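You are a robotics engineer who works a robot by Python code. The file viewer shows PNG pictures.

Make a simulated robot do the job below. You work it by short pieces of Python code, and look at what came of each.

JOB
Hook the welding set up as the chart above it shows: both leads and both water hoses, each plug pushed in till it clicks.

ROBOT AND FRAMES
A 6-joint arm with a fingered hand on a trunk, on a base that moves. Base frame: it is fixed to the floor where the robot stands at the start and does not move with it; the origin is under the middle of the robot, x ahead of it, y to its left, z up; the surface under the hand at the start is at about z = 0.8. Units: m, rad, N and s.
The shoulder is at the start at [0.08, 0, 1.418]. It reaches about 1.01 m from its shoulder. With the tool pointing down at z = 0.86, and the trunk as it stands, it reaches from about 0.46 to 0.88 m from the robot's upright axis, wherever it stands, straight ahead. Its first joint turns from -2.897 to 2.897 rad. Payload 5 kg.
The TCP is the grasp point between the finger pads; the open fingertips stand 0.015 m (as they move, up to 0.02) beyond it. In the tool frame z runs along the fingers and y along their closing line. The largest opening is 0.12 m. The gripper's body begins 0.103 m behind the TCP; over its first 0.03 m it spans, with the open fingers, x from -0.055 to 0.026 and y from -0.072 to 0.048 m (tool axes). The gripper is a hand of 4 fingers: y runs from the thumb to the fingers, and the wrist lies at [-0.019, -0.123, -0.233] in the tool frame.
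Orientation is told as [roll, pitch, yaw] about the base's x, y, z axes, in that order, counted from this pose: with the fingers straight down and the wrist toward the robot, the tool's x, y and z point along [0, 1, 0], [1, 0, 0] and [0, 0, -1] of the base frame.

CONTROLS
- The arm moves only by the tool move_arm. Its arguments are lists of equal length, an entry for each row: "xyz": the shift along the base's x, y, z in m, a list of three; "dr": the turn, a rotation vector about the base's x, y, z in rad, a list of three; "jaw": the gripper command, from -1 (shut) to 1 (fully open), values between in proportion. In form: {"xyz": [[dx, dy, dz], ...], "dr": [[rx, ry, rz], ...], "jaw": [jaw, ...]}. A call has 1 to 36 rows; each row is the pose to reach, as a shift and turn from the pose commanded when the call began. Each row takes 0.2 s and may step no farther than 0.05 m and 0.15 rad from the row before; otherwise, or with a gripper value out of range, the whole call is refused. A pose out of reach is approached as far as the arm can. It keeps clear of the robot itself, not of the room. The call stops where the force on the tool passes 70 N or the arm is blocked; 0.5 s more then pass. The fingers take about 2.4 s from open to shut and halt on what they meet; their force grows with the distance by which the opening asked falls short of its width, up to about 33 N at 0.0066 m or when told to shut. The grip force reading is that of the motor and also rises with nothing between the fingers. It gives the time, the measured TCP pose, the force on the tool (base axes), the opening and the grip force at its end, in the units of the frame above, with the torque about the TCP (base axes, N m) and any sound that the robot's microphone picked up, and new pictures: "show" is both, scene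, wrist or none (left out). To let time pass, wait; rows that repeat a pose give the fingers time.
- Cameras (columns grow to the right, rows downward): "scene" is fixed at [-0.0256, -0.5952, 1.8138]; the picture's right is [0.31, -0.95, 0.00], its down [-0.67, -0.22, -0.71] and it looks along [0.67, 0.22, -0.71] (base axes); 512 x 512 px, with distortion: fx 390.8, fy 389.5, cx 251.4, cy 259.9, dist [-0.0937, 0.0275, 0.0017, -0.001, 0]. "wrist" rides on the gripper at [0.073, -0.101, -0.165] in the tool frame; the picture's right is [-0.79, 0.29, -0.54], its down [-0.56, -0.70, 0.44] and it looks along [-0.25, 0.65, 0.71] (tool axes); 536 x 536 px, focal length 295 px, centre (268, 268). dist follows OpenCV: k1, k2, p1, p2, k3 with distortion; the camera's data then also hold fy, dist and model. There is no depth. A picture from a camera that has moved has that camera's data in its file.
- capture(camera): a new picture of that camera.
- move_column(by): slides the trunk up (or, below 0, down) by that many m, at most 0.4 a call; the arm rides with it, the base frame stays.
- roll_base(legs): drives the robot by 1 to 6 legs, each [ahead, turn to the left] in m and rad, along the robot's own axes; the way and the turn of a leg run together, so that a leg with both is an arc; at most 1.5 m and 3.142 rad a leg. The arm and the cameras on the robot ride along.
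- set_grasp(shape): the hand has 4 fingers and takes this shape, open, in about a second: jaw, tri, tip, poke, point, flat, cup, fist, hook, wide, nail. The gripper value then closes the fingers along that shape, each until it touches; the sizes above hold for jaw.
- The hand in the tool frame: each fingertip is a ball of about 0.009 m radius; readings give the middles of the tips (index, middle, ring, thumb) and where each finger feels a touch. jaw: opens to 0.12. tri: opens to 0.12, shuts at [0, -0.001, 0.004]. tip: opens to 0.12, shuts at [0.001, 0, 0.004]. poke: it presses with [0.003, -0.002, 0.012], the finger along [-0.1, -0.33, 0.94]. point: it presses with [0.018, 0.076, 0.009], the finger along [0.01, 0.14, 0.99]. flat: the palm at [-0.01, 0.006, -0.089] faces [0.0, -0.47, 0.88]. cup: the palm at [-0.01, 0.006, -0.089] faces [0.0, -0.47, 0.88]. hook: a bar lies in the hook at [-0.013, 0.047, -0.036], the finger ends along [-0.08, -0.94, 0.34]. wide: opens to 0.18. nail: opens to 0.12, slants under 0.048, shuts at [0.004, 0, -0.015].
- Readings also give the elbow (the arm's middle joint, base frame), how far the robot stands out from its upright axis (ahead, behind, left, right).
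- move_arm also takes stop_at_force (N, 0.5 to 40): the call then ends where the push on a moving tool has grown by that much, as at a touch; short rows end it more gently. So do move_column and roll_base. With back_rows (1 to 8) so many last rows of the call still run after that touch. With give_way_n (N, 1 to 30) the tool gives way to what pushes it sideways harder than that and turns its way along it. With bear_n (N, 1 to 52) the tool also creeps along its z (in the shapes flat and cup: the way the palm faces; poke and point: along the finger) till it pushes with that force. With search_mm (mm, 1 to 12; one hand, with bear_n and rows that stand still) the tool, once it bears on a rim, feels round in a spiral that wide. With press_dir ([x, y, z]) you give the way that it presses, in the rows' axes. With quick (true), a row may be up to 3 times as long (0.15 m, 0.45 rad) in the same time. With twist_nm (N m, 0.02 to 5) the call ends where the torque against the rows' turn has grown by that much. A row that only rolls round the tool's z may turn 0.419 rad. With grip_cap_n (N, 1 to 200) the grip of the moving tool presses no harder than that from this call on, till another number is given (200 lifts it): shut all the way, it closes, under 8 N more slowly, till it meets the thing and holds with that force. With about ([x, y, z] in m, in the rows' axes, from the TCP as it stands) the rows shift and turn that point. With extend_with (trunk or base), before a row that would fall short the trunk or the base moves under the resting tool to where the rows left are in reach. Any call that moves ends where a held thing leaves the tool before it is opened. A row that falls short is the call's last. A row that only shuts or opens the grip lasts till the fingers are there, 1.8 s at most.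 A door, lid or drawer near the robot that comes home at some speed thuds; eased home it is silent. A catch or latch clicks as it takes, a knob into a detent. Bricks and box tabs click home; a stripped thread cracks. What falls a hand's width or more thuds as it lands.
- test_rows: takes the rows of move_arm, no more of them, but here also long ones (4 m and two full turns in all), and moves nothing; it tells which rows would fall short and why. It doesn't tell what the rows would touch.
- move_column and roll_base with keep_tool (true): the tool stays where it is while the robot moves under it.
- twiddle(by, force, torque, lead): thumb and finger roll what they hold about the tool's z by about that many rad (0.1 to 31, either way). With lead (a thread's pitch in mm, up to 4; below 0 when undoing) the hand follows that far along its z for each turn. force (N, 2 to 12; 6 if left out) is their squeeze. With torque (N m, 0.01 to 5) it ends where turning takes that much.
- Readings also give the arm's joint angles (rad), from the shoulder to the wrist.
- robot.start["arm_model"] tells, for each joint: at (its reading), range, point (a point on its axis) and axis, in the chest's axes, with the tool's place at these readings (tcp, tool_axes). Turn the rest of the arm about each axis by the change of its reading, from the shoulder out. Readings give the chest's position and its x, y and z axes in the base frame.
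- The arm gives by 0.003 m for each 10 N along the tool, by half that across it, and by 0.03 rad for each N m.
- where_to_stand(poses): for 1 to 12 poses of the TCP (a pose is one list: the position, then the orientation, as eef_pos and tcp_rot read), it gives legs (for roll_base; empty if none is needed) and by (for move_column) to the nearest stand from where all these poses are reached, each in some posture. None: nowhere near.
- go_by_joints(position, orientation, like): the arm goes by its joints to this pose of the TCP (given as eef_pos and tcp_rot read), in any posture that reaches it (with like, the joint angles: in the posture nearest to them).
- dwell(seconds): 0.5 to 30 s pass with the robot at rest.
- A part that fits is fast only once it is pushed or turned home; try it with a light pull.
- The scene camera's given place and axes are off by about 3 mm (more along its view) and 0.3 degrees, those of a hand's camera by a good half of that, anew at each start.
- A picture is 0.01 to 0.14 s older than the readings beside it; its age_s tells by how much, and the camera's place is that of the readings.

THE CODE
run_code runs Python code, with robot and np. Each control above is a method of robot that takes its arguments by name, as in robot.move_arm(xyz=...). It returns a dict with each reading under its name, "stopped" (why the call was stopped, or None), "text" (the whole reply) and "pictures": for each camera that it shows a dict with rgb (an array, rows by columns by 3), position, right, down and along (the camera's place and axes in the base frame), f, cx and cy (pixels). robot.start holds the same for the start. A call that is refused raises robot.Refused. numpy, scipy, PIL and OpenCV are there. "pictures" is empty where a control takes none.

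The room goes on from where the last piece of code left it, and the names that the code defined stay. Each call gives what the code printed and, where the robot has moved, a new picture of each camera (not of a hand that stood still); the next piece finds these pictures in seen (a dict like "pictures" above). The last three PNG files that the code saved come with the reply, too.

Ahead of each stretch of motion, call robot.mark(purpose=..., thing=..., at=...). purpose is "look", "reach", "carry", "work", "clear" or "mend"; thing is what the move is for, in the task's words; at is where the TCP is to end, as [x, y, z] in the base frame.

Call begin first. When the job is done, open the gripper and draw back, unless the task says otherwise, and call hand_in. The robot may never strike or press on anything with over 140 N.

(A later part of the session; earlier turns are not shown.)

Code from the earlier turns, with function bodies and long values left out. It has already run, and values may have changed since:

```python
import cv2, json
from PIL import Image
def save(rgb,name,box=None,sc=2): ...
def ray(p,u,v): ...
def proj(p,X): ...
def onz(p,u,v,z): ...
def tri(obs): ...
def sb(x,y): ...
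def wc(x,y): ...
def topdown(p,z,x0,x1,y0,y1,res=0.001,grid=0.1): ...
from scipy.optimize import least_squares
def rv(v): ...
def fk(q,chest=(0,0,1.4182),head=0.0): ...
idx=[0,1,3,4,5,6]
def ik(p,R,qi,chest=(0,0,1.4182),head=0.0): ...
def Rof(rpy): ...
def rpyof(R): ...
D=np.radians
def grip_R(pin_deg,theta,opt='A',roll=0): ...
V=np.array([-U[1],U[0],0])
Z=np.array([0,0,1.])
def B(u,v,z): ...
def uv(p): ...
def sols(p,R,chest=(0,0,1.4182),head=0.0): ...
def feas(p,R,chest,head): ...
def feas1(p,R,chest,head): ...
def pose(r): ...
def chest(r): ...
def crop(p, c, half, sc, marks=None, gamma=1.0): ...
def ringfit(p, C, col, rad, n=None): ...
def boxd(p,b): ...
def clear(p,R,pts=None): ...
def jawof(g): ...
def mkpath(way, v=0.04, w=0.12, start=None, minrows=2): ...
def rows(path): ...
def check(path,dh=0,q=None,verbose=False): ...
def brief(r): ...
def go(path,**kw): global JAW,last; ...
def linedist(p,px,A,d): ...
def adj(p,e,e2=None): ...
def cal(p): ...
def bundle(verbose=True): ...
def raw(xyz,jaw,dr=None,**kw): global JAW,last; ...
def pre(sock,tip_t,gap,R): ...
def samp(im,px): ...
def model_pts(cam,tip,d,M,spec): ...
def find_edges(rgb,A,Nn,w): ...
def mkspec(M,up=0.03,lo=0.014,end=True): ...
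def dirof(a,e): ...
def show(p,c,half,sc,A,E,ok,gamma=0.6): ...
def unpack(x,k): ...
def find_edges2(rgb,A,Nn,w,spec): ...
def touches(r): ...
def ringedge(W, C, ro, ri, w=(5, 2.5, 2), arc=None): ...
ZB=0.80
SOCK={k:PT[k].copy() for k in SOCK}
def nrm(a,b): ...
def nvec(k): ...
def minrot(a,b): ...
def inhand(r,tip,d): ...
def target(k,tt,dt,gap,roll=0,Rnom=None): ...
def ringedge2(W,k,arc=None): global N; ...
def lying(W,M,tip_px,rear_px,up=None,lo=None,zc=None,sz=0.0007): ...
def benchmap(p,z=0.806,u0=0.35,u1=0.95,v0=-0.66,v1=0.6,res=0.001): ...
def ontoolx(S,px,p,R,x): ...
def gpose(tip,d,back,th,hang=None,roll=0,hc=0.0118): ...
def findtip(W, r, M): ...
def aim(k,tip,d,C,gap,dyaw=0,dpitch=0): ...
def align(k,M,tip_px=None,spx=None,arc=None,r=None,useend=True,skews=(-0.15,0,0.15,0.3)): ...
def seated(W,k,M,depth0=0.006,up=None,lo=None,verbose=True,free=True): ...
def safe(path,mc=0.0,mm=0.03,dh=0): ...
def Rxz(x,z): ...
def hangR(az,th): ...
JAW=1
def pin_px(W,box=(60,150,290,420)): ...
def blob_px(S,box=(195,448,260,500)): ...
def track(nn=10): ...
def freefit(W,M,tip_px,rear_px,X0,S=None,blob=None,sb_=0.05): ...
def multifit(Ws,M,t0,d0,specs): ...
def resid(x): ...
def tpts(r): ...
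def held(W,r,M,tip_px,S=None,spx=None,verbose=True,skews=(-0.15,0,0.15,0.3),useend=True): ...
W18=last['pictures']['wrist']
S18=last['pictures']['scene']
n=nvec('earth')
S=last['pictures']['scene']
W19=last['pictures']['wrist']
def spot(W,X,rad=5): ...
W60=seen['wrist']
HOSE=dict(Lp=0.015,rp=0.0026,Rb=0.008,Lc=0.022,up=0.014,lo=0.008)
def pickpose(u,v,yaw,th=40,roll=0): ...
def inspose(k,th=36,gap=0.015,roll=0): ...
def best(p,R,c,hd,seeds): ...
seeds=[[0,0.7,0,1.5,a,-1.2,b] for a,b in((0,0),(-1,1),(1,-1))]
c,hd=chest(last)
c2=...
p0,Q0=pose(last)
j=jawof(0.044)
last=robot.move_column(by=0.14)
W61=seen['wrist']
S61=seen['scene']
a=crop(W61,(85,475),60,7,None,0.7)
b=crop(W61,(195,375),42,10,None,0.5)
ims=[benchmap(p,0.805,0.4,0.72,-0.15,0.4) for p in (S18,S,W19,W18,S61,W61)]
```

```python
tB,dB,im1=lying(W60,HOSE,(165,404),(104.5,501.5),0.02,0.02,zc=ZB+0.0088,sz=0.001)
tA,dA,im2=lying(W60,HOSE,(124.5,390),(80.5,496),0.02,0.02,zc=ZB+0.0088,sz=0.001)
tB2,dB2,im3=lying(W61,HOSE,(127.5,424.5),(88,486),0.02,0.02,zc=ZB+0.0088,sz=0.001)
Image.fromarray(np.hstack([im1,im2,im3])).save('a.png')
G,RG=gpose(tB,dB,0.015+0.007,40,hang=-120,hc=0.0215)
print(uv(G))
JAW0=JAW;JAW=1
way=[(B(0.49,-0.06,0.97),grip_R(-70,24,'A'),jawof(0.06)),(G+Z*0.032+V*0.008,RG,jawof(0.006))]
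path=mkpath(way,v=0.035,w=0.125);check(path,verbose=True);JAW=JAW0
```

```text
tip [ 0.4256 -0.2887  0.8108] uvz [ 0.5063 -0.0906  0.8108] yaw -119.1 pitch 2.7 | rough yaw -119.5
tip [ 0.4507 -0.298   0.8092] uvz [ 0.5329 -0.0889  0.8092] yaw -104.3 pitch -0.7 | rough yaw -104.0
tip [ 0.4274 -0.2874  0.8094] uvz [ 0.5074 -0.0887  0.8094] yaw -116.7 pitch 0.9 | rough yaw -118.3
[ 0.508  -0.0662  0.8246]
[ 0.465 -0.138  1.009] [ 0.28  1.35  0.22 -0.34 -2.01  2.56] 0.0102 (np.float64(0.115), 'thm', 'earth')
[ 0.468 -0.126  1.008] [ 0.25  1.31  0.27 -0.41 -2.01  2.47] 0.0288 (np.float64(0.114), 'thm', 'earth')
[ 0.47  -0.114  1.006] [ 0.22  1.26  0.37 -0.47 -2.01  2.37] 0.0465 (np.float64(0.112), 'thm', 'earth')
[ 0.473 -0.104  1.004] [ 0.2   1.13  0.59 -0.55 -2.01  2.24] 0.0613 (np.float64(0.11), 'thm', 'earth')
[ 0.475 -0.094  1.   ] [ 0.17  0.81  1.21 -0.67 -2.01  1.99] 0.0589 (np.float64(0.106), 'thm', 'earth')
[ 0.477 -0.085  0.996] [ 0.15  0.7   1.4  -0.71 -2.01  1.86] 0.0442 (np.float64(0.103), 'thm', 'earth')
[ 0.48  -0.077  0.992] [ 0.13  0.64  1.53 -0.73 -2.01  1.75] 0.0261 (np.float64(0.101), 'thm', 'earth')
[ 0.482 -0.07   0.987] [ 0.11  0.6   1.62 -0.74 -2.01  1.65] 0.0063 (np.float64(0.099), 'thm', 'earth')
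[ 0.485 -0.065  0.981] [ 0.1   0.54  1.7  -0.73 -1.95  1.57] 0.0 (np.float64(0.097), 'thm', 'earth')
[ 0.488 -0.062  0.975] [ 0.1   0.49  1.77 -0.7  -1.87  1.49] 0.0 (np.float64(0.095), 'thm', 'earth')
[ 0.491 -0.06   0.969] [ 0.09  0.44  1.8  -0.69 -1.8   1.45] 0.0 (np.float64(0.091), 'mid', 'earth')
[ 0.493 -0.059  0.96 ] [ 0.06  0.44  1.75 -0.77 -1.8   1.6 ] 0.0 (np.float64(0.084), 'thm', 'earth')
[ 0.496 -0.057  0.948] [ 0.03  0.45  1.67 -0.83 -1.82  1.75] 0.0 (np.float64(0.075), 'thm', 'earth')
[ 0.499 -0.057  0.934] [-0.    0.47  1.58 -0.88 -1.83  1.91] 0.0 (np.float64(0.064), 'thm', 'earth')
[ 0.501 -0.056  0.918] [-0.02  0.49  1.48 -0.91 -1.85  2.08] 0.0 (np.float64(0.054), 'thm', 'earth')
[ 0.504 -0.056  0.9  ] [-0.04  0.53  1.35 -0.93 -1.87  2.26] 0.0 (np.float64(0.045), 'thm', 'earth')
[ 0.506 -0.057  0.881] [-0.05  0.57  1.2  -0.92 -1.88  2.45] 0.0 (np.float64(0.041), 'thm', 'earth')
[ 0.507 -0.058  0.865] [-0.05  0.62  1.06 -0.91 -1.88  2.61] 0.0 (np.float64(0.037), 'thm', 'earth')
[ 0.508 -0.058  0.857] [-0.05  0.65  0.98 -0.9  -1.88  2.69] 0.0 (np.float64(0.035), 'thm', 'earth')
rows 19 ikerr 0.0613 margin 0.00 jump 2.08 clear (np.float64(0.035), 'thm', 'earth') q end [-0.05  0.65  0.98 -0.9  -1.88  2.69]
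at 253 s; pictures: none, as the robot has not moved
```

```python
R0=np.array([[0,1,0],[1,0,0],[0,0,-1.]]).T
print(pose(last)[1].round(3))
import types
used=set()
def nm(co):
    s=set(co.co_names)
    for k in co.co_consts:
        if isinstance(k,types.CodeType): s|=nm(k)
    return s
for k,v in list(globals().items()):
    if isinstance(v,types.FunctionType) and v.__globals__ is globals():
        used|={x for x in nm(v.__code__) if x in globals() and not callable(globals()[x]) and not isinstance(globals()[x],types.ModuleType)}
print(sorted(used))
c,hd=chest(last);print(fk(np.array(last['joint angles']),c,hd)[0]-pose(last)[0])
JAW0=JAW;JAW=1
path=mkpath(way,v=0.035,w=0.125);check(path,verbose=True);JAW=JAW0
```

```text
[[ 0.901 -0.422  0.105]
 [-0.419 -0.907 -0.047]
 [ 0.115 -0.002 -0.993]]
['AM', 'BOX', 'CAL', 'HS', 'JA', 'JAW', 'JP', 'JR', 'N', 'NYS', 'OBS', 'PT', 'R', 'R0', 'RG_', 'S2', 'SOCK', 'T', 'TH', 'U', 'V', 'Z', 'ZB', 'cam', 'idx', 'items', 'last', 'mid', 'q0', 'robot', 'x']
[ 0.0019 -0.0009  0.0022]
[ 0.466 -0.136  1.009] [ 0.35  0.61  1.71 -0.27 -1.7   0.54] 0.0 (np.float64(0.114), 'thm', 'earth')
[ 0.47  -0.119  1.006] [ 0.31  0.57  1.77 -0.34 -1.72  0.67] 0.0 (np.float64(0.11), 'thm', 'earth')
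[ 0.474 -0.103  1.001] [ 0.27  0.53  1.81 -0.41 -1.74  0.8 ] 0.0 (np.float64(0.106), 'thm', 'earth')
[ 0.478 -0.088  0.996] [ 0.23  0.5   1.84 -0.48 -1.75  0.93] 0.0 (np.float64(0.104), 'thm', 'earth')
[ 0.481 -0.076  0.989] [ 0.19  0.47  1.85 -0.54 -1.76  1.07] 0.0 (np.float64(0.102), 'thm', 'earth')
[ 0.485 -0.067  0.982] [ 0.15  0.45  1.85 -0.6  -1.78  1.21] 0.0 (np.float64(0.1), 'thm', 'earth')
[ 0.488 -0.061  0.974] [ 0.12  0.44  1.83 -0.65 -1.79  1.35] 0.0 (np.float64(0.095), 'mid', 'earth')
[ 0.491 -0.059  0.966] [ 0.08  0.44  1.79 -0.71 -1.8   1.49] 0.0 (np.float64(0.089), 'mid', 'earth')
[ 0.495 -0.058  0.956] [ 0.05  0.44  1.73 -0.78 -1.8   1.64] 0.0 (np.float64(0.081), 'mid', 'earth')
[ 0.498 -0.057  0.944] [ 0.02  0.45  1.65 -0.84 -1.82  1.79] 0.0 (np.float64(0.072), 'thm', 'earth')
[ 0.5   -0.056  0.93 ] [-0.01  0.47  1.56 -0.88 -1.83  1.94] 0.0 (np.float64(0.062), 'thm', 'earth')
[ 0.503 -0.056  0.914] [-0.03  0.5   1.46 -0.91 -1.85  2.11] 0.0 (np.float64(0.052), 'thm', 'earth')
[ 0.505 -0.056  0.898] [-0.04  0.53  1.34 -0.93 -1.87  2.28] 0.0 (np.float64(0.045), 'thm', 'earth')
[ 0.507 -0.056  0.88 ] [-0.05  0.57  1.19 -0.92 -1.88  2.46] 0.0 (np.float64(0.041), 'thm', 'earth')
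[ 0.508 -0.057  0.864] [-0.05  0.62  1.06 -0.91 -1.88  2.61] 0.0 (np.float64(0.037), 'thm', 'earth')
[ 0.508 -0.058  0.857] [-0.05  0.65  0.98 -0.9  -1.88  2.69] 0.0 (np.float64(0.035), 'thm', 'earth')
rows 16 ikerr 0.0000 margin 0.12 jump 0.18 clear (np.float64(0.035), 'thm', 'earth') q end [-0.05  0.65  0.98 -0.9  -1.88  2.69]
at 253 s; pictures: none, as the robot has not moved
```

```python
robot.mark(purpose="reach",thing="red hose plug",at=G.tolist())
last=robot.set_grasp(shape='tip');JAW=1.0
way=[(B(0.49,-0.06,0.97),grip_R(-70,24,'A'),jawof(0.05)),(G+Z*0.03+V*0.006,RG,jawof(0.006))]
go(safe(mkpath(way,v=0.035,w=0.125),0.02),show='both',grip_cap_n=14)
W62=last['pictures']['wrist'];S62=last['pictures']['scene']
p,R=pose(last);ft=np.array(last['fingertips']);fw=p+ft@R.T
print([uv(x) for x in fw])
pts=[tB,tB-dB*0.015,tB-dB*0.055,tA,tA-dA*0.015,tA-dA*0.055]
Image.fromarray(crop(W62,proj(cal(W62),tB-dB*0.02)[0],60,8,list(proj(cal(W62),pts)),0.7)).save('a.png')
```

```text
rows 16 ikerr 0.0000 margin 0.13 clear (np.float64(0.033), 'thm', 'earth') q end [-0.05  0.65  0.96 -0.89 -1.87  2.7 ]
t 258.2 uvz [ 0.5079 -0.06    0.8569] stopped None F(uvz) [0.6 0.8 0.3] T [-0.01, -0.02, -0.01] gap 0.0089 grip 0.4 q [-0.049, 0.654, 0.0, 0.97, -0.899, -1.876, 2.69]
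fingertips: [[0.0021, 0.0122, 0.0054], [-0.0126, -0.0034, -0.0559], [-0.0327, -0.0092, -0.0654], [0.0004, -0.013, 0.0032]]
joints allow a turn about the tool's z of: [0.349, -5.411]
[array([ 0.4952, -0.0638,  0.8542]), array([ 0.5161, -0.0149,  0.8915]), array([0.5241, 0.0059, 0.8858]), array([ 0.5206, -0.0637,  0.8547])]
at 258 s; pictures: scene, wrist, a.png
```

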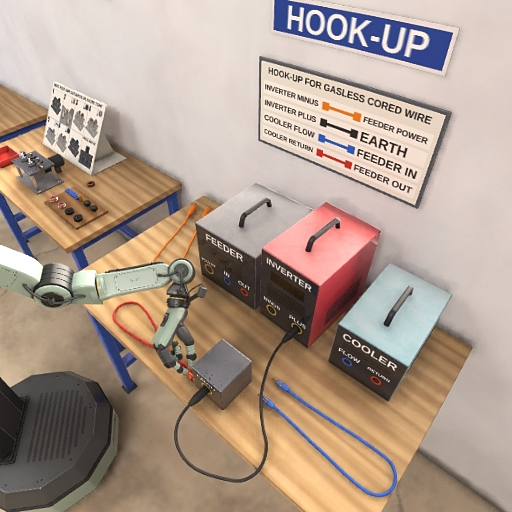

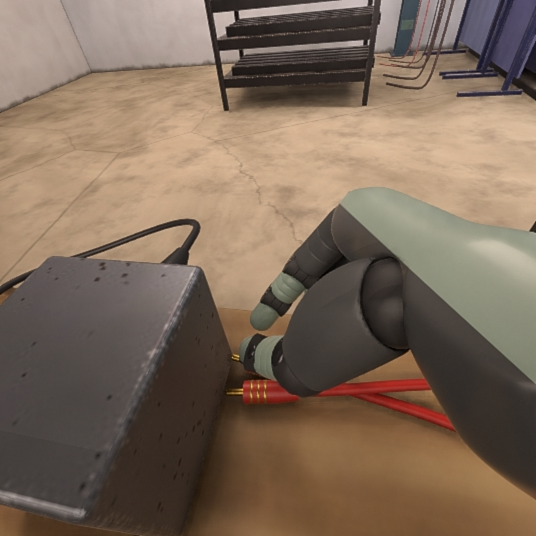

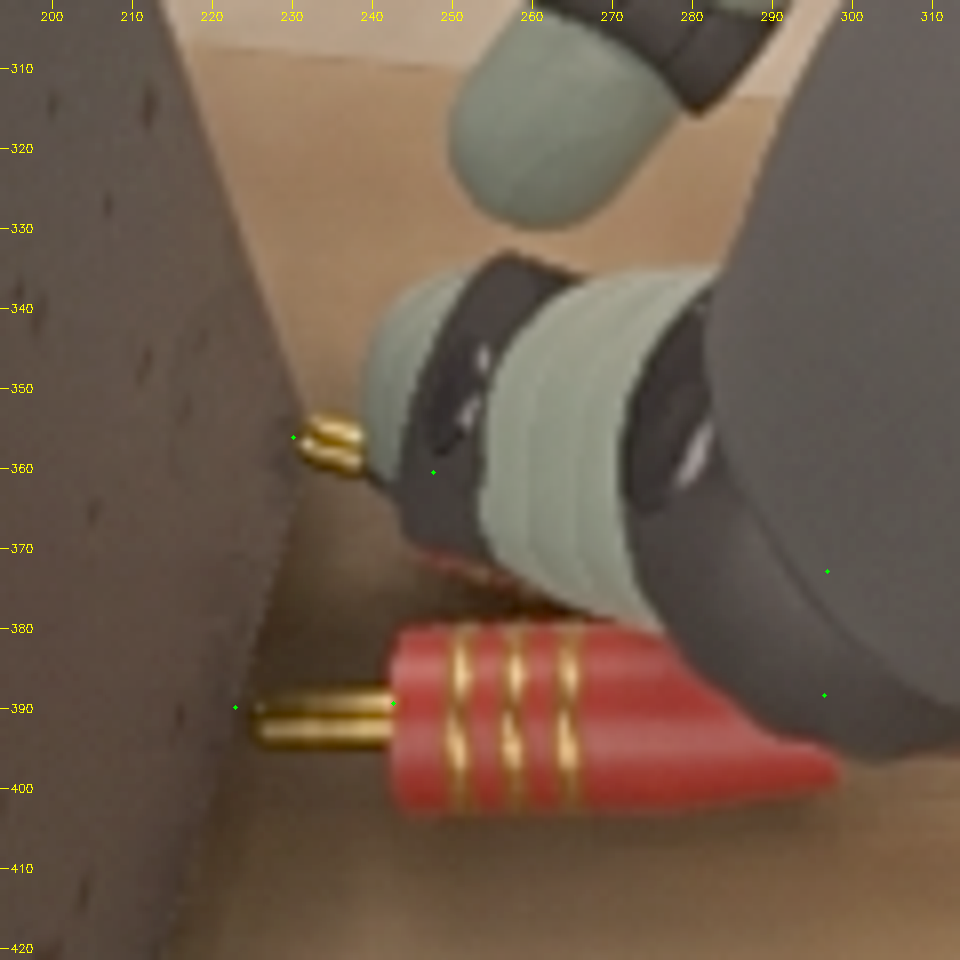

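```python
spA=mkspec(HOSE,0.02,0.02)
tA3,dA3=multifit([W60,W61,W62],HOSE,tA,dA,[spA]*3)
print(tri([(cal(W60),124.5,390),(cal(W61),102,417),(cal(W62),225,391.3)]))
print(uv(tri([(cal(W60),165,404),(cal(W61),127.5,424.5),(cal(W62),231,356)])[0]))
A_,N_=model_pts(cal(W62),tA3,dA3,HOSE,spA);E_,ok_=find_edges2(W62['rgb'],A_,N_,2,spA)
Image.fromarray(show(W62,A_.mean(0),40,10,A_,E_,ok_)).save('a.png')
```

```text
[ 0.5332 -0.0886  0.8066] [ 0.1815 -0.9834  0.0013] 63.574215968673926
(array([ 0.4513, -0.2966,  0.808 ]), [0.0015, 0.0017, 0.0003])
[ 0.5064 -0.0894  0.8123]
at 258 s; pictures: a.png
```

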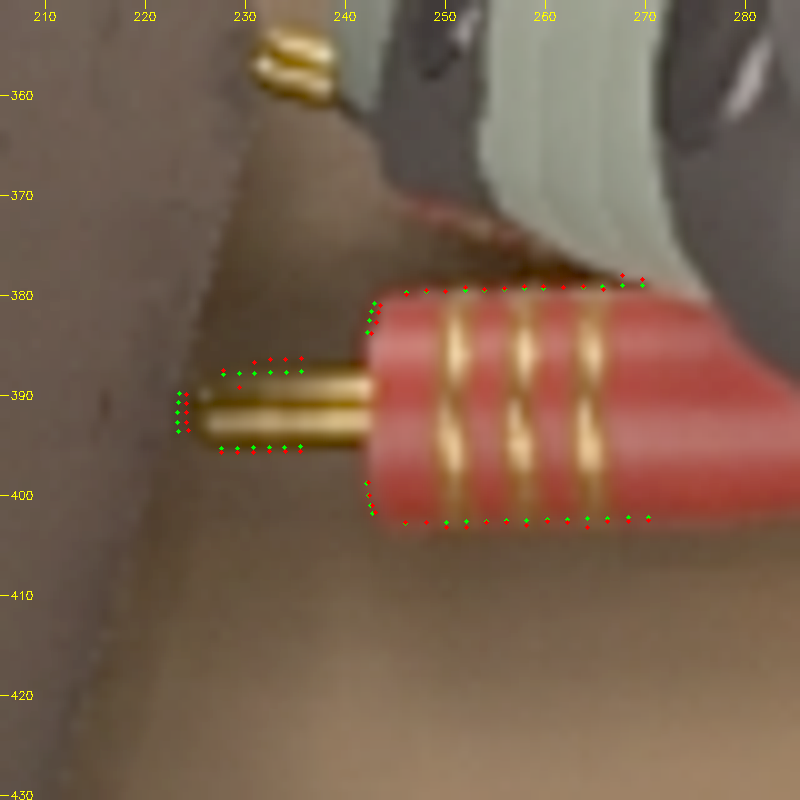

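```python
HOSE['Lp']=0.0145
tB=B(0.5064,-0.0897,0.8105);dB=dirof(D(-119),0.03);tA=B(0.5332,-0.0882,0.808);dA=dirof(D(-103.8),0)
cB=tB-dB*(0.0145+0.008);cA=tA-dA*(0.0145+0.0075);gv=(cB+cA)/2
p,R=pose(last);ft=np.array(last['fingertips']);thumb=R@ft[3]
tg=gv.copy();tg[2]=0.8225
Gc=tg-thumb;print(uv(Gc),np.linalg.norm(cA-cB))
robot.mark(purpose="reach",thing="red hose plug",at=Gc.tolist())
d_=Gc-p;h_=np.r_[d_[:2],0]
raw([h_*0.7+Z*d_[2]*0.4,h_+Z*d_[2]*0.75,h_+Z*(d_[2]+0.002),h_+Z*(d_[2]),h_+Z*(d_[2]-0.001),h_+Z*(d_[2]-0.002),h_+Z*(d_[2]-0.003)],JAW,stop_at_force=1.8,show='wrist')
p,R=pose(last);ft=np.array(last['fingertips']);print([uv(x) for x in (p+ft@R.T)[[0,3]]],uv(cB),uv(cA))
```

```text
[ 0.5062 -0.0632  0.8247] 0.021036687685810396
t 260.7 uvz [ 0.5064 -0.064   0.821 ] stopped None F(uvz) [ 0.9 -0.7  0.6] T [-0.01, -0.01, -0.01] gap 0.009 grip 4.9 q [-0.044, 0.672, 0.0, 0.834, -0.873, -1.796, 2.78]
fingertips: [[0.0017, 0.0128, 0.0047], [-0.0126, -0.0034, -0.0559], [-0.0331, -0.0082, -0.0655], [0.0004, -0.0139, 0.0028]]
touch: [[0.0005, 0.0076, 0.0092], -, -, [-0.0041, -0.0073, 0.0066]]
joints allow a turn about the tool's z of: [0.175, -5.585]
[array([ 0.4932, -0.067 ,  0.8185]), array([ 0.52  , -0.0675,  0.8191])] [ 0.5084 -0.0673  0.8098] [ 0.5293 -0.0665  0.808 ]
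at 261 s; pictures: scene, wrist
```

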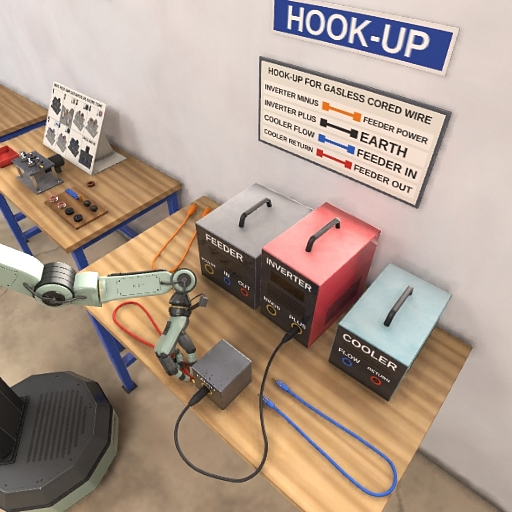

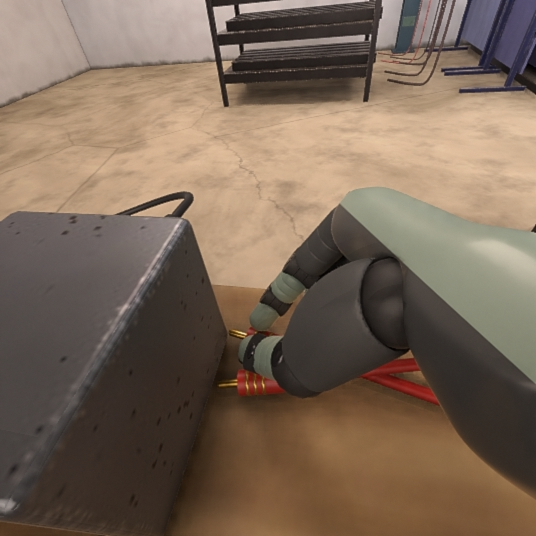

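```python
W63=last['pictures']['wrist']
pts=[tB,tB-dB*0.0145,tA,tA-dA*0.0145]
Image.fromarray(crop(W63,(250,360),50,9,list(proj(cal(W63),pts)),0.7)).save('a.png')
print(uv(onz(cal(W63),218.5,384.5,0.808)),uv(onz(cal(W63),229,332,0.810)))
```

```text
[ 0.541  -0.0844  0.808 ] [ 0.5032 -0.088   0.81  ]
at 261 s; pictures: a.png
```

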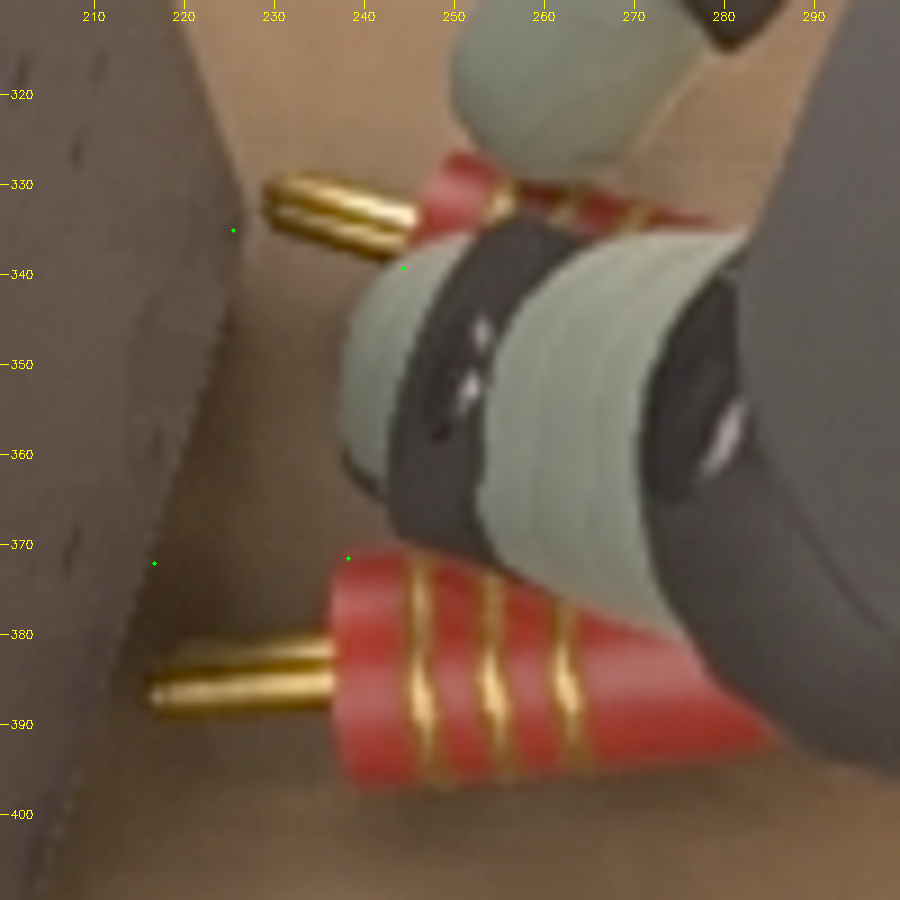

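```python
p,R=pose(last);ft=np.array(last['fingertips']);fw=(p+ft@R.T)[[0,3]];mid_=fw.mean(0)
dB=dirof(D(-122),0)
tgt=mid_-dB*0.009;tgt[2]=0.8100
d_=tgt-mid_;h_=np.r_[d_[:2],0];j=jawof(0.022)
robot.mark(purpose="reach",thing="red hose plug",at=(p+d_).tolist())
raw([h_*0.2,h_*0.5+Z*d_[2]*0.15,h_*0.8+Z*d_[2]*0.4,h_+Z*d_[2]*0.7,h_+Z*d_[2]*0.85,h_+Z*d_[2],h_+Z*(d_[2]-0.001),h_+Z*(d_[2]-0.002)],j,stop_at_force=2.5,show='wrist')
p,R=pose(last);ft=np.array(last['fingertips']);print([uv(x) for x in (p+ft@R.T)[[0,3]]])
W64=last['pictures']['wrist'];Image.fromarray(crop(W64,(245,345),50,9,None,0.7)).save('a.png')
```

```text
t 262.6 uvz [ 0.5068 -0.0558  0.8193] stopped stopped in row 5: the force on the tool changed by as much as was asked; the commanded pose now lies on the row's line, as far along as the tool got F(uvz) [ 0.4  1.3 -0.1] T [0.03, 0.0, 0.01] gap 0.0213 grip 0.0 q [-0.054, 0.66, 0.0, 0.852, -0.871, -1.806, 2.782]
fingertips: [[0.001, 0.0205, 0.0056], [-0.011, -0.0036, -0.0562], [-0.0326, -0.0079, -0.0659], [0.0004, -0.0231, 0.004]]
joints allow a turn about the tool's z of: [0.175, -5.585]
stopped in row 5: the force on the tool changed by as much as was asked; the commanded pose now lies on the row's line, as far along as the tool got
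[array([ 0.486 , -0.058 ,  0.8157]), array([ 0.5295, -0.061 ,  0.8164])]
at 263 s; pictures: scene, wrist, a.png
```

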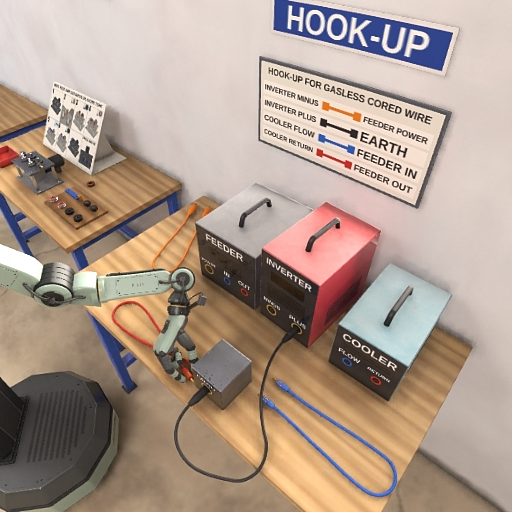

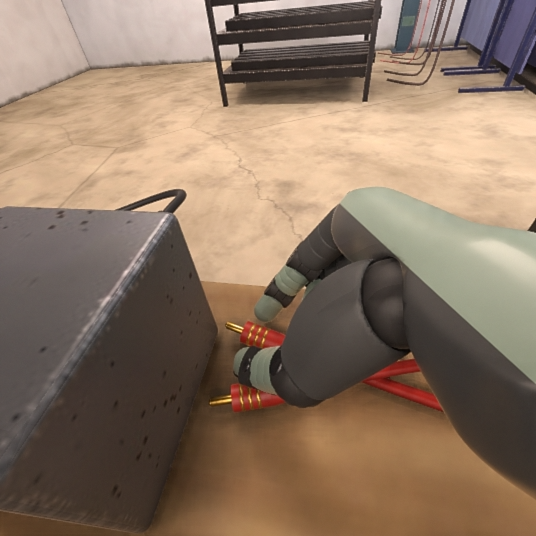

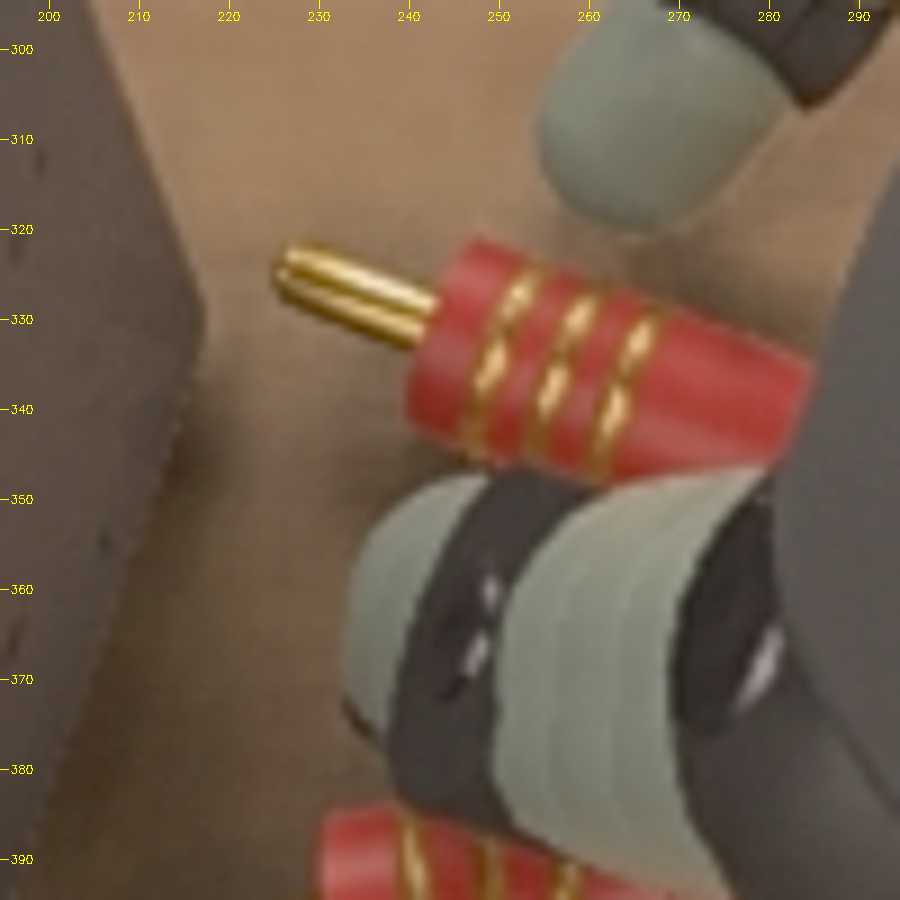

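```python
tB,dB,im=lying(W64,HOSE,(225.5,324),(282,341),0.02,0.008,zc=ZB+0.0083,sz=0.0005)
Image.fromarray(im).save('a.png')
p,R=pose(last);ft=np.array(last['fingertips']);fw=(p+ft@R.T)[[0,3]];mid_=fw.mean(0)
for x in list(fw)+[mid_]:
    w_=x-tB;print('back %.4f side %.4f up %.4f'%(-w_@dB,w_@np.cross(Z,dB),(w_-(w_@dB)*dB)[2]))
print(uv(onz(cal(W64),211,403,0.808)))
```

```text
tip [ 0.4228 -0.2791  0.8099] uvz [ 0.4997 -0.083   0.8099] yaw -125.2 pitch 3.1 | rough yaw -124.7
back 0.0215 side -0.0183 up 0.0070
back 0.0270 side 0.0249 up 0.0080
back 0.0242 side 0.0033 up 0.0075
[ 0.5535 -0.0771  0.808 ]
at 263 s; pictures: a.png
```

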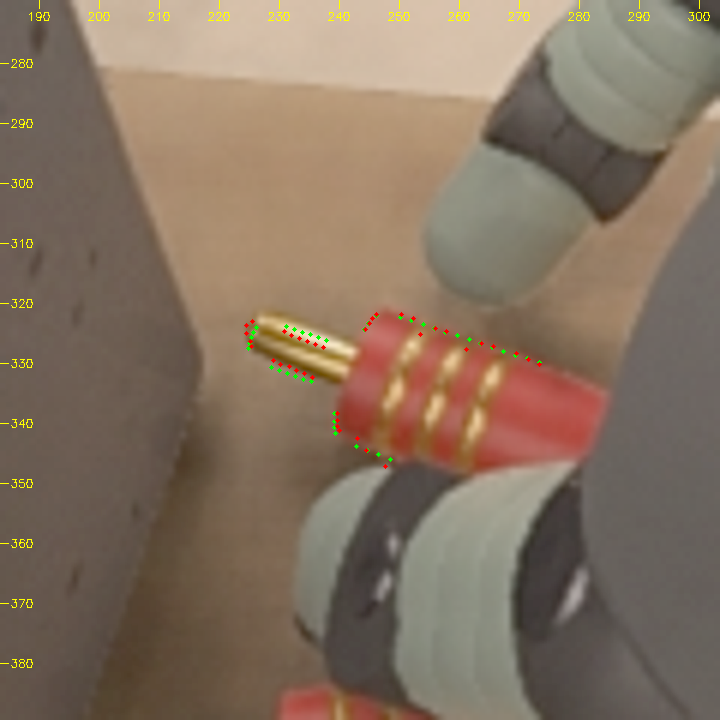

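```python
dh_=dirof(np.arctan2(dB[1],dB[0]),0)
tgt=tB-dh_*0.0315;tgt[2]=0.8102
rot=-D(5.5);d_=tgt-mid_+(np.eye(3)-rv(Z*rot))@(mid_-p);h_=np.r_[d_[:2],0]
robot.mark(purpose="reach",thing="red hose plug",at=(p+d_).tolist())
fr=[0.4,0.8,1,1,1,1,1];zz=[0.1*d_[2],0.3*d_[2],0.6*d_[2],0.85*d_[2],d_[2],d_[2]-0.001,d_[2]-0.002]
raw([h_*a+Z*b for a,b in zip(fr,zz)],jawof(0.0213),dr=[Z*rot*a for a in fr],stop_at_force=4,show='wrist')
p,R=pose(last);ft=np.array(last['fingertips']);fw=(p+ft@R.T)[[0,3]];print([uv(x) for x in fw])
W65=last['pictures']['wrist']
c1=proj(cal(W65),[tB,tB-dB*0.045])
tB,dB,im=lying(W65,HOSE,c1[0],c1[1],0.02,0.006,zc=ZB+0.0083,sz=0.0005);Image.fromarray(im).save('a.png')
for x in list(fw)+[fw.mean(0)]:
    w_=x-tB;print('back %.4f side %.4f up %.4f'%(-w_@dB,w_@np.cross(Z,dB),(w_-(w_@dB)*dB)[2]))
```

```text
t 264.6 uvz [ 0.5072 -0.0476  0.8155] stopped stopped in row 7: the force on the tool changed by as much as was asked; the commanded pose now lies on the row's line, as far along as the tool got F(uvz) [ 0.8 -0.8  2.5] T [-0.07, -0.04, -0.02] gap 0.0223 grip 0.1 q [-0.059, 0.723, 0.0, 0.724, -0.834, -1.836, 2.904]
fingertips: [[0.0013, 0.0206, 0.0052], [-0.011, -0.0036, -0.0562], [-0.0336, -0.0081, -0.0646], [-0.0004, -0.0211, 0.0032]]
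touch: [-, -, -, [-0.0071, -0.0232, 0.0136]]
joints allow a turn about the tool's z of: [0.0, -5.76]
stopped in row 7: the force on the tool changed by as much as was asked; the commanded pose now lies on the row's line, as far along as the tool got
[array([ 0.4862, -0.0479,  0.8123]), array([ 0.5276, -0.0534,  0.8128])]
tip [ 0.4235 -0.2798  0.8096] uvz [ 0.5007 -0.0834  0.8096] yaw -126.0 pitch 2.6 | rough yaw -126.9
back 0.0315 side -0.0216 up 0.0042
back 0.0347 side 0.0201 up 0.0048
back 0.0331 side -0.0008 up 0.0045
at 265 s; pictures: scene, wrist, a.png
```

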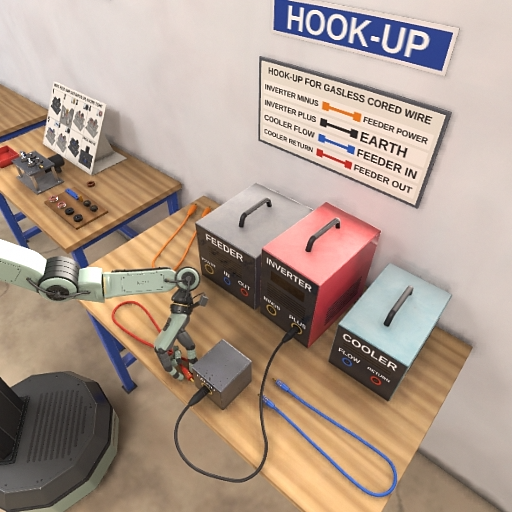

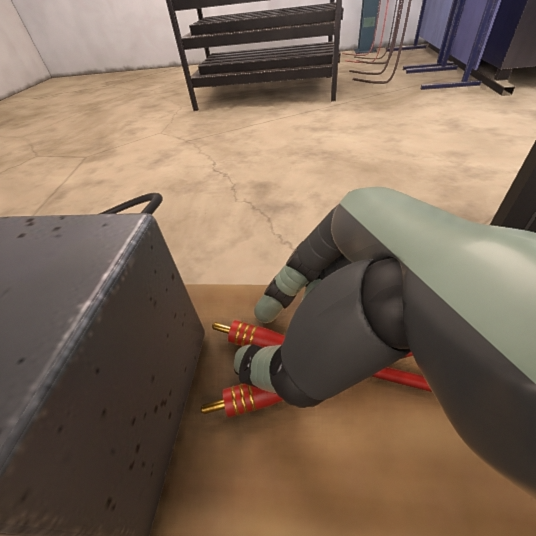

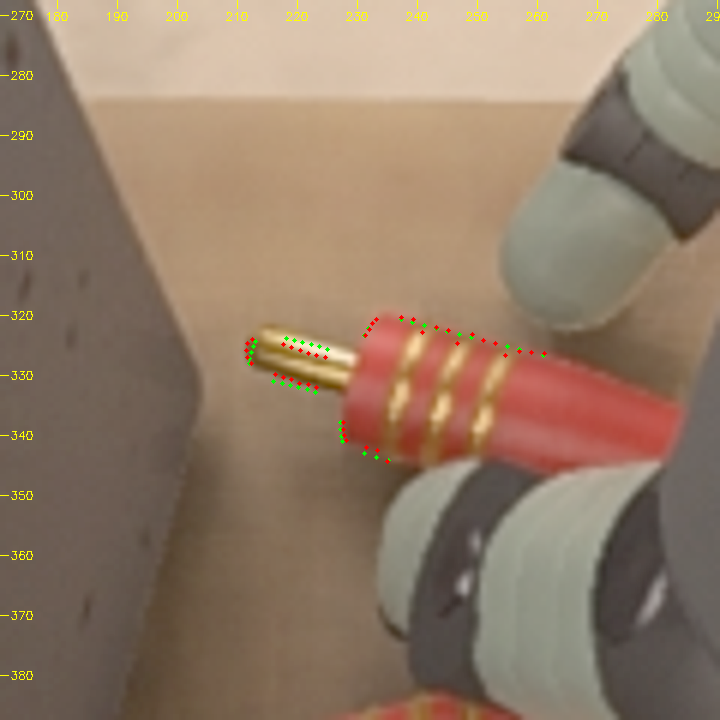

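```python
p,R=pose(last);ft=np.array(last['fingertips']);piv=p+R@np.array([-0.0004,-0.0211,0.0032])
dh_=dirof(D(-126),0);w_=dh_*D(4.6)
d_=(np.eye(3)-rv(w_))@(piv-p)+dh_*0.0012-Z*0.0003
fr=[0.5,1,1,1,1,1,1]
raw([d_*a for a in fr],[jawof(0.0213)]*2+[-1]*5,dr=[w_*a for a in fr],grip_cap_n=8,show='wrist')
p,R=pose(last);ft=np.array(last['fingertips']);fw=(p+ft@R.T)[[0,3]];print([uv(x) for x in fw],[uv(p+R@t) for t in tpts(last)])
W66=last['pictures']['wrist']
c1=proj(cal(W66),[tB,tB-dB*0.045])
tB,dB,im=lying(W66,HOSE,c1[0],c1[1],0.014,0.004,zc=ZB+0.0083,sz=0.0005);Image.fromarray(im).save('a.png')
for x in list(fw)+[fw.mean(0)]:
    w_=x-tB;print('back %.4f side %.4f up %.4f'%(-w_@dB,w_@np.cross(Z,dB),(w_-(w_@dB)*dB)[2]))
```

```text
t 267.3 uvz [ 0.5056 -0.0466  0.8154] stopped None F(uvz) [-0.8 -0.   4.2] T [0.02, 0.07, -0.02] gap 0.0124 grip 8.0 q [-0.051, 0.661, 0.0, 0.86, -0.806, -1.833, 2.894]
mean force: [-0.55, 0.67, 4.32]
fingertips: [[0.002, 0.0149, 0.0053], [-0.0112, -0.0033, -0.0682], [-0.0333, -0.0064, -0.0763], [0.0002, -0.0145, 0.0032]]
touch: [[-0.0002, 0.0114, 0.0084], -, -, [-0.0006, -0.0074, 0.0035]]
joints allow a turn about the tool's z of: [0.0, -5.76]
[array([ 0.4902, -0.0485,  0.8115]), array([ 0.5195, -0.0517,  0.8142])] [array([ 0.4939, -0.0496,  0.808 ]), array([ 0.5127, -0.0499,  0.8129])]
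tip [ 0.422  -0.2785  0.809 ] uvz [ 0.4988 -0.0828  0.809 ] yaw -124.9 pitch 1.6 | rough yaw -127.2
back 0.0320 side -0.0148 up 0.0033
back 0.0343 side 0.0144 up 0.0062
back 0.0331 side -0.0002 up 0.0048
at 267 s; pictures: scene, wrist, a.png
```

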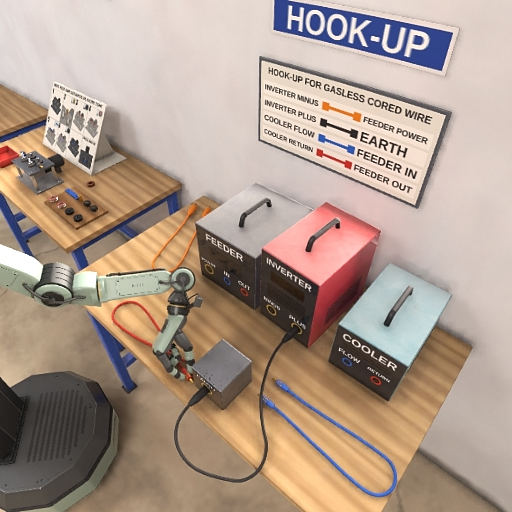

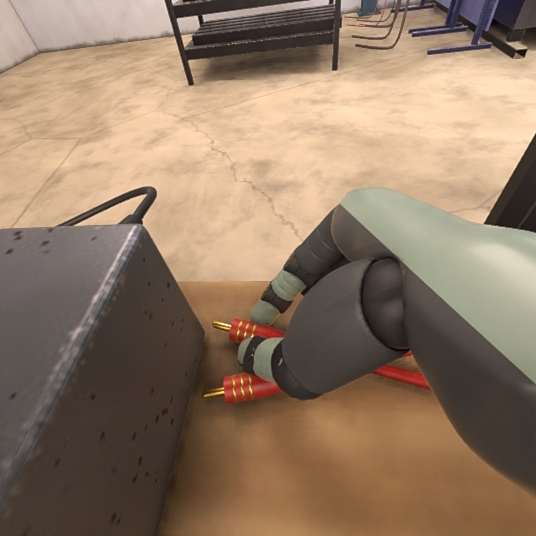

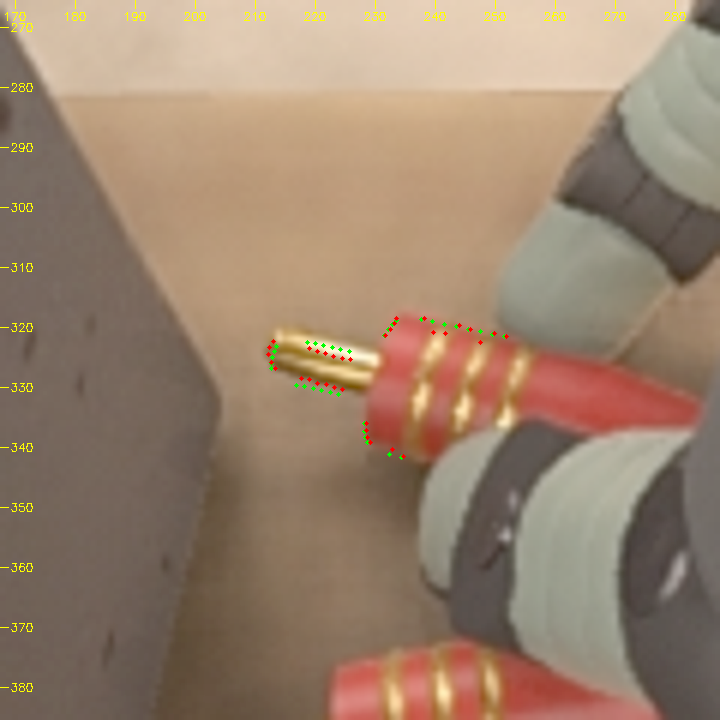

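```python
p0,Q0=pose(last);gp=np.array([0.001,0.0,0.0042]);g0=p0+Q0@gp;print(uv(g0))
def wp(u,v,dz,yaw,roll,th=40):
    R=grip_R(yaw,th,'A',roll);return (B(u,v,g0[2]+dz)-R@gp,R,-1)
way=[wp(0.513,-0.044,0.004,-120,4),wp(0.56,-0.028,0.005,-98,3),wp(0.63,-0.012,0.005,-66,1),wp(0.70,0.0,0.006,-36,0)]
path=mkpath(way,v=0.03,w=0.12);check(path)
robot.mark(purpose="carry",thing="red hose plug to FEEDER OUT",at=(SOCK['out']-nvec('out')*0.02).tolist())
go(safe(path,0.005),show='both',grip_cap_n=8)
W67=last['pictures']['wrist'];S67=last['pictures']['scene']
```

```text
[ 0.5051 -0.05    0.8129]
rows 15 ikerr 0.0000 margin 0.17 jump 0.12 clear (np.float64(0.011), 'ring', 'bench') q end [-0.05  0.34  1.4  -0.45 -0.93  1.52]
rows 15 ikerr 0.0000 margin 0.17 clear (np.float64(0.011), 'ring', 'bench') q end [-0.05  0.34  1.4  -0.45 -0.93  1.52]
t 270.8 uvz [ 0.6972 -0.0016  0.8217] stopped None F(uvz) [ 0.4 -0.2  2.6] T [0.05, -0.01, -0.04] gap 0.0087 grip 5.1 q [-0.049, 0.344, 0.0, 1.389, -0.443, -0.923, 1.511]
fingertips: [[0.0025, 0.0106, 0.0044], [-0.0112, -0.0043, -0.0651], [-0.0331, -0.0068, -0.0737], [0.0005, -0.0124, 0.0028]]
touch: [[-0.0006, 0.008, 0.0089], -, -, [-0.0032, -0.0062, 0.0062]]
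joints allow a turn about the tool's z of: [2.094, -0.698]
at 271 s; pictures: scene, wrist
```

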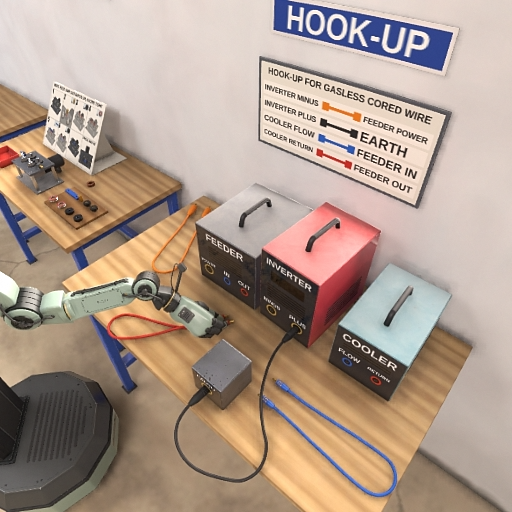

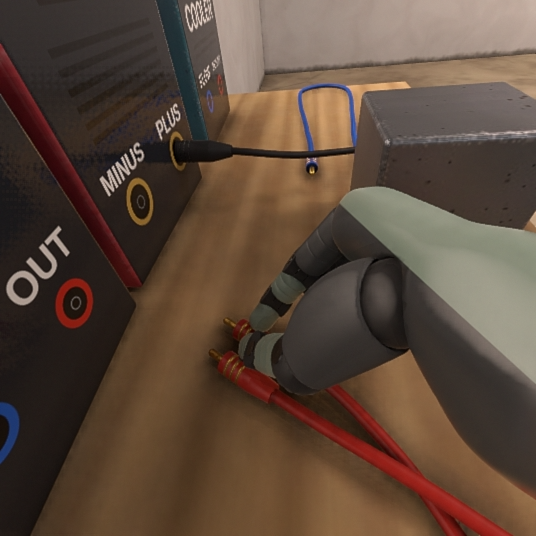

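```python
Image.fromarray(np.hstack([crop(W67,(250,355),50,8,None,0.6),cv2.resize(benchmap(S67,0.805,0.38,0.88,-0.12,0.38),(800,800))])).save('a.png')
p,R=pose(last);ft=np.array(last['fingertips']);fw=(p+ft@R.T)[[0,3]];print([uv(x) for x in fw],[uv(p+R@t) for t in tpts(last)])
for px in [(224.5,320),(210,352),(272,394),(420,483)]: print(uv(onz(cal(W67),*px,0.808)))
```

```text
[array([ 0.6997, -0.0129,  0.8199]), array([0.7019, 0.0101, 0.8199])] [array([ 0.7007, -0.0105,  0.8145]), array([0.7   , 0.0042, 0.8149])]
[ 0.7276 -0.017   0.808 ]
[0.7328 0.0101 0.808 ]
[0.6869 0.0369 0.808 ]
[0.61   0.0765 0.808 ]
at 271 s; pictures: a.png
```

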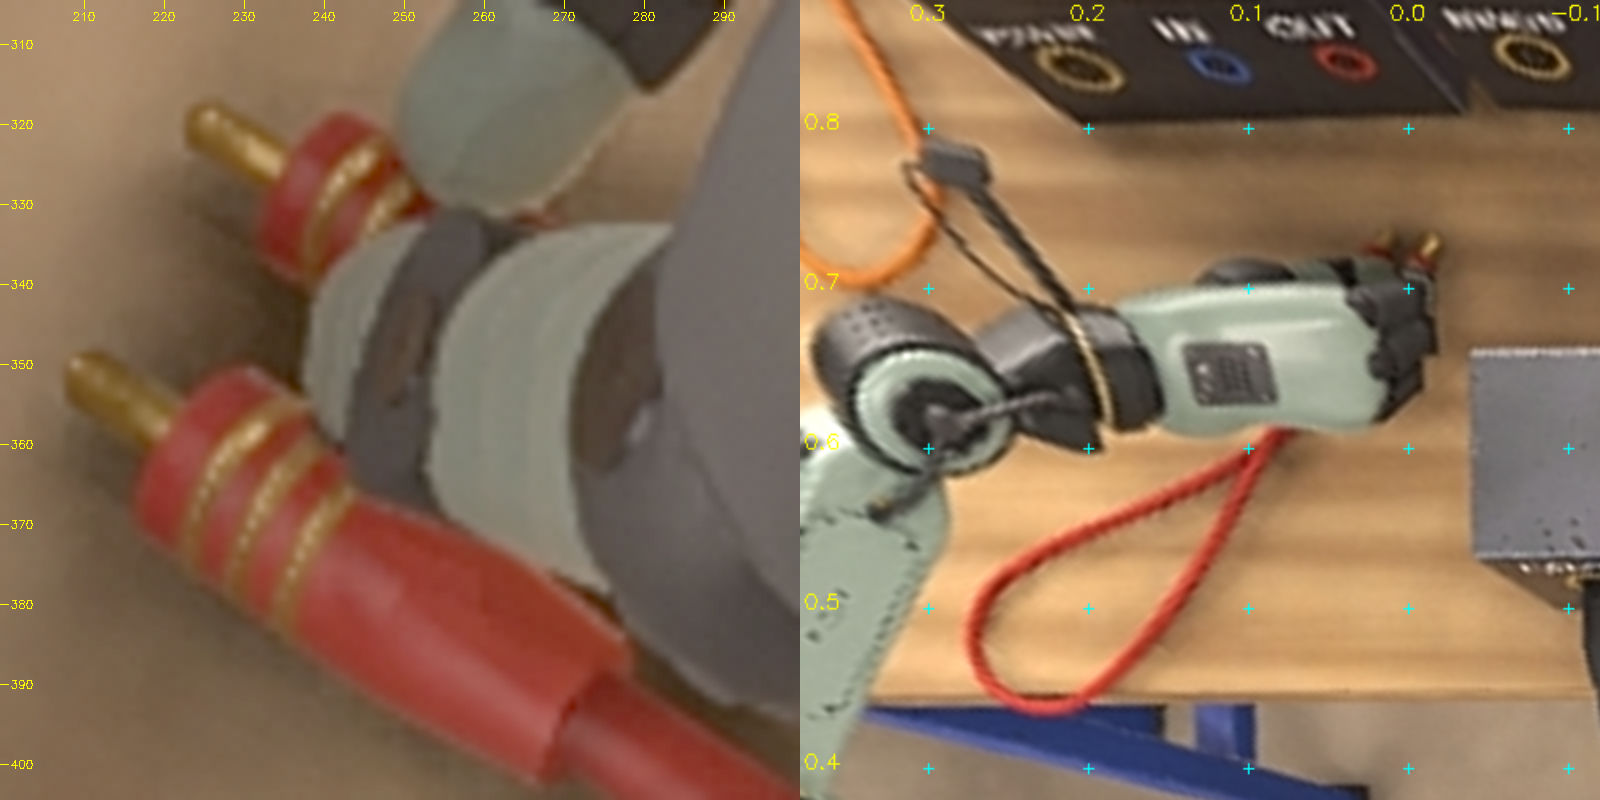

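```python
def lying2(W,M,tip_px,rear_px,up,lo,zc,sz=0.0005,half=45,pin=True):
    cam=cal(W);tip=onz(cam,*tip_px,zc);rear=onz(cam,*rear_px,zc);d=tip-rear
    x=np.r_[tip,np.arctan2(d[1],d[0]),0];sp=mkspec(M,up,lo)
    for w in(3,2.5,2):
        A,Nn=model_pts(cam,x[:3],dirof(*x[3:]),M,sp);E,ok=find_edges(W['rgb'],A,Nn,w)
        E2,ok2=find_edges2(W['rgb'],A,Nn,w,sp)
        def f(x):
            d=dirof(*x[3:]);A,Nn=model_pts(cam,x[:3],d,M,sp)
            wt=np.array([0.4 if s[0] in('pin','end') else 1 for s in sp])
            return np.r_[((((A-E2)*Nn).sum(1))*wt)[ok2]/0.7,((x[:3]-d*(M['Lp']+M['Lc']*0.7))[2]-zc)/sz,x[4]/0.03,(proj(cam,x[:3])[0]-tip_px)/0.7]
        x=least_squares(f,x,loss='soft_l1',f_scale=1.0,x_scale=np.r_[[1e-3]*3,.01,.01]).x
    d=dirof(*x[3:]);A,Nn=model_pts(cam,x[:3],d,M,sp)
    print('tip uvz',uv(x[:3]),'yaw %.1f pitch %.1f'%tuple(np.degrees(x[3:])),'| rough yaw %.1f'%np.degrees(np.arctan2(*(tip-rear)[[1,0]])))
    return x[:3],d,show(W,A.mean(0),half,7,A,E2,ok2)
tB,dB,im1=lying2(W67,HOSE,(223.3,319.3),(252,337),0.008,0.005,0.8082)
tA,dA,im2=lying2(W67,HOSE,(208.3,350.5),(272,394),0.006,0.02,0.8082)
Image.fromarray(np.hstack([im1,im2])).save('a.png')
print(np.degrees(np.arctan2(*(onz(cal(W67),223.3,319.3,0.808)-onz(cal(W67),335,392,0.805))[[1,0]])),uv(onz(cal(W67),335,392,0.805)))
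for x in list(fw)+[fw.mean(0)]:
    w_=x-tB;print('back %.4f side %.4f up %.4f'%(-w_@dB,w_@np.cross(Z,dB),(w_-(w_@dB)*dB)[2]))
```

```text
tip uvz [ 0.7278 -0.0169  0.8087] yaw -54.5 pitch 1.0 | rough yaw -55.3
tip uvz [0.7336 0.0093 0.8083] yaw -54.2 pitch 0.1 | rough yaw -54.5
-55.80059936463704 [0.6481 0.0324 0.805 ]
back 0.0260 side -0.0108 up 0.0117
back 0.0358 side 0.0101 up 0.0118
back 0.0309 side -0.0004 up 0.0118
at 271 s; pictures: a.png
```

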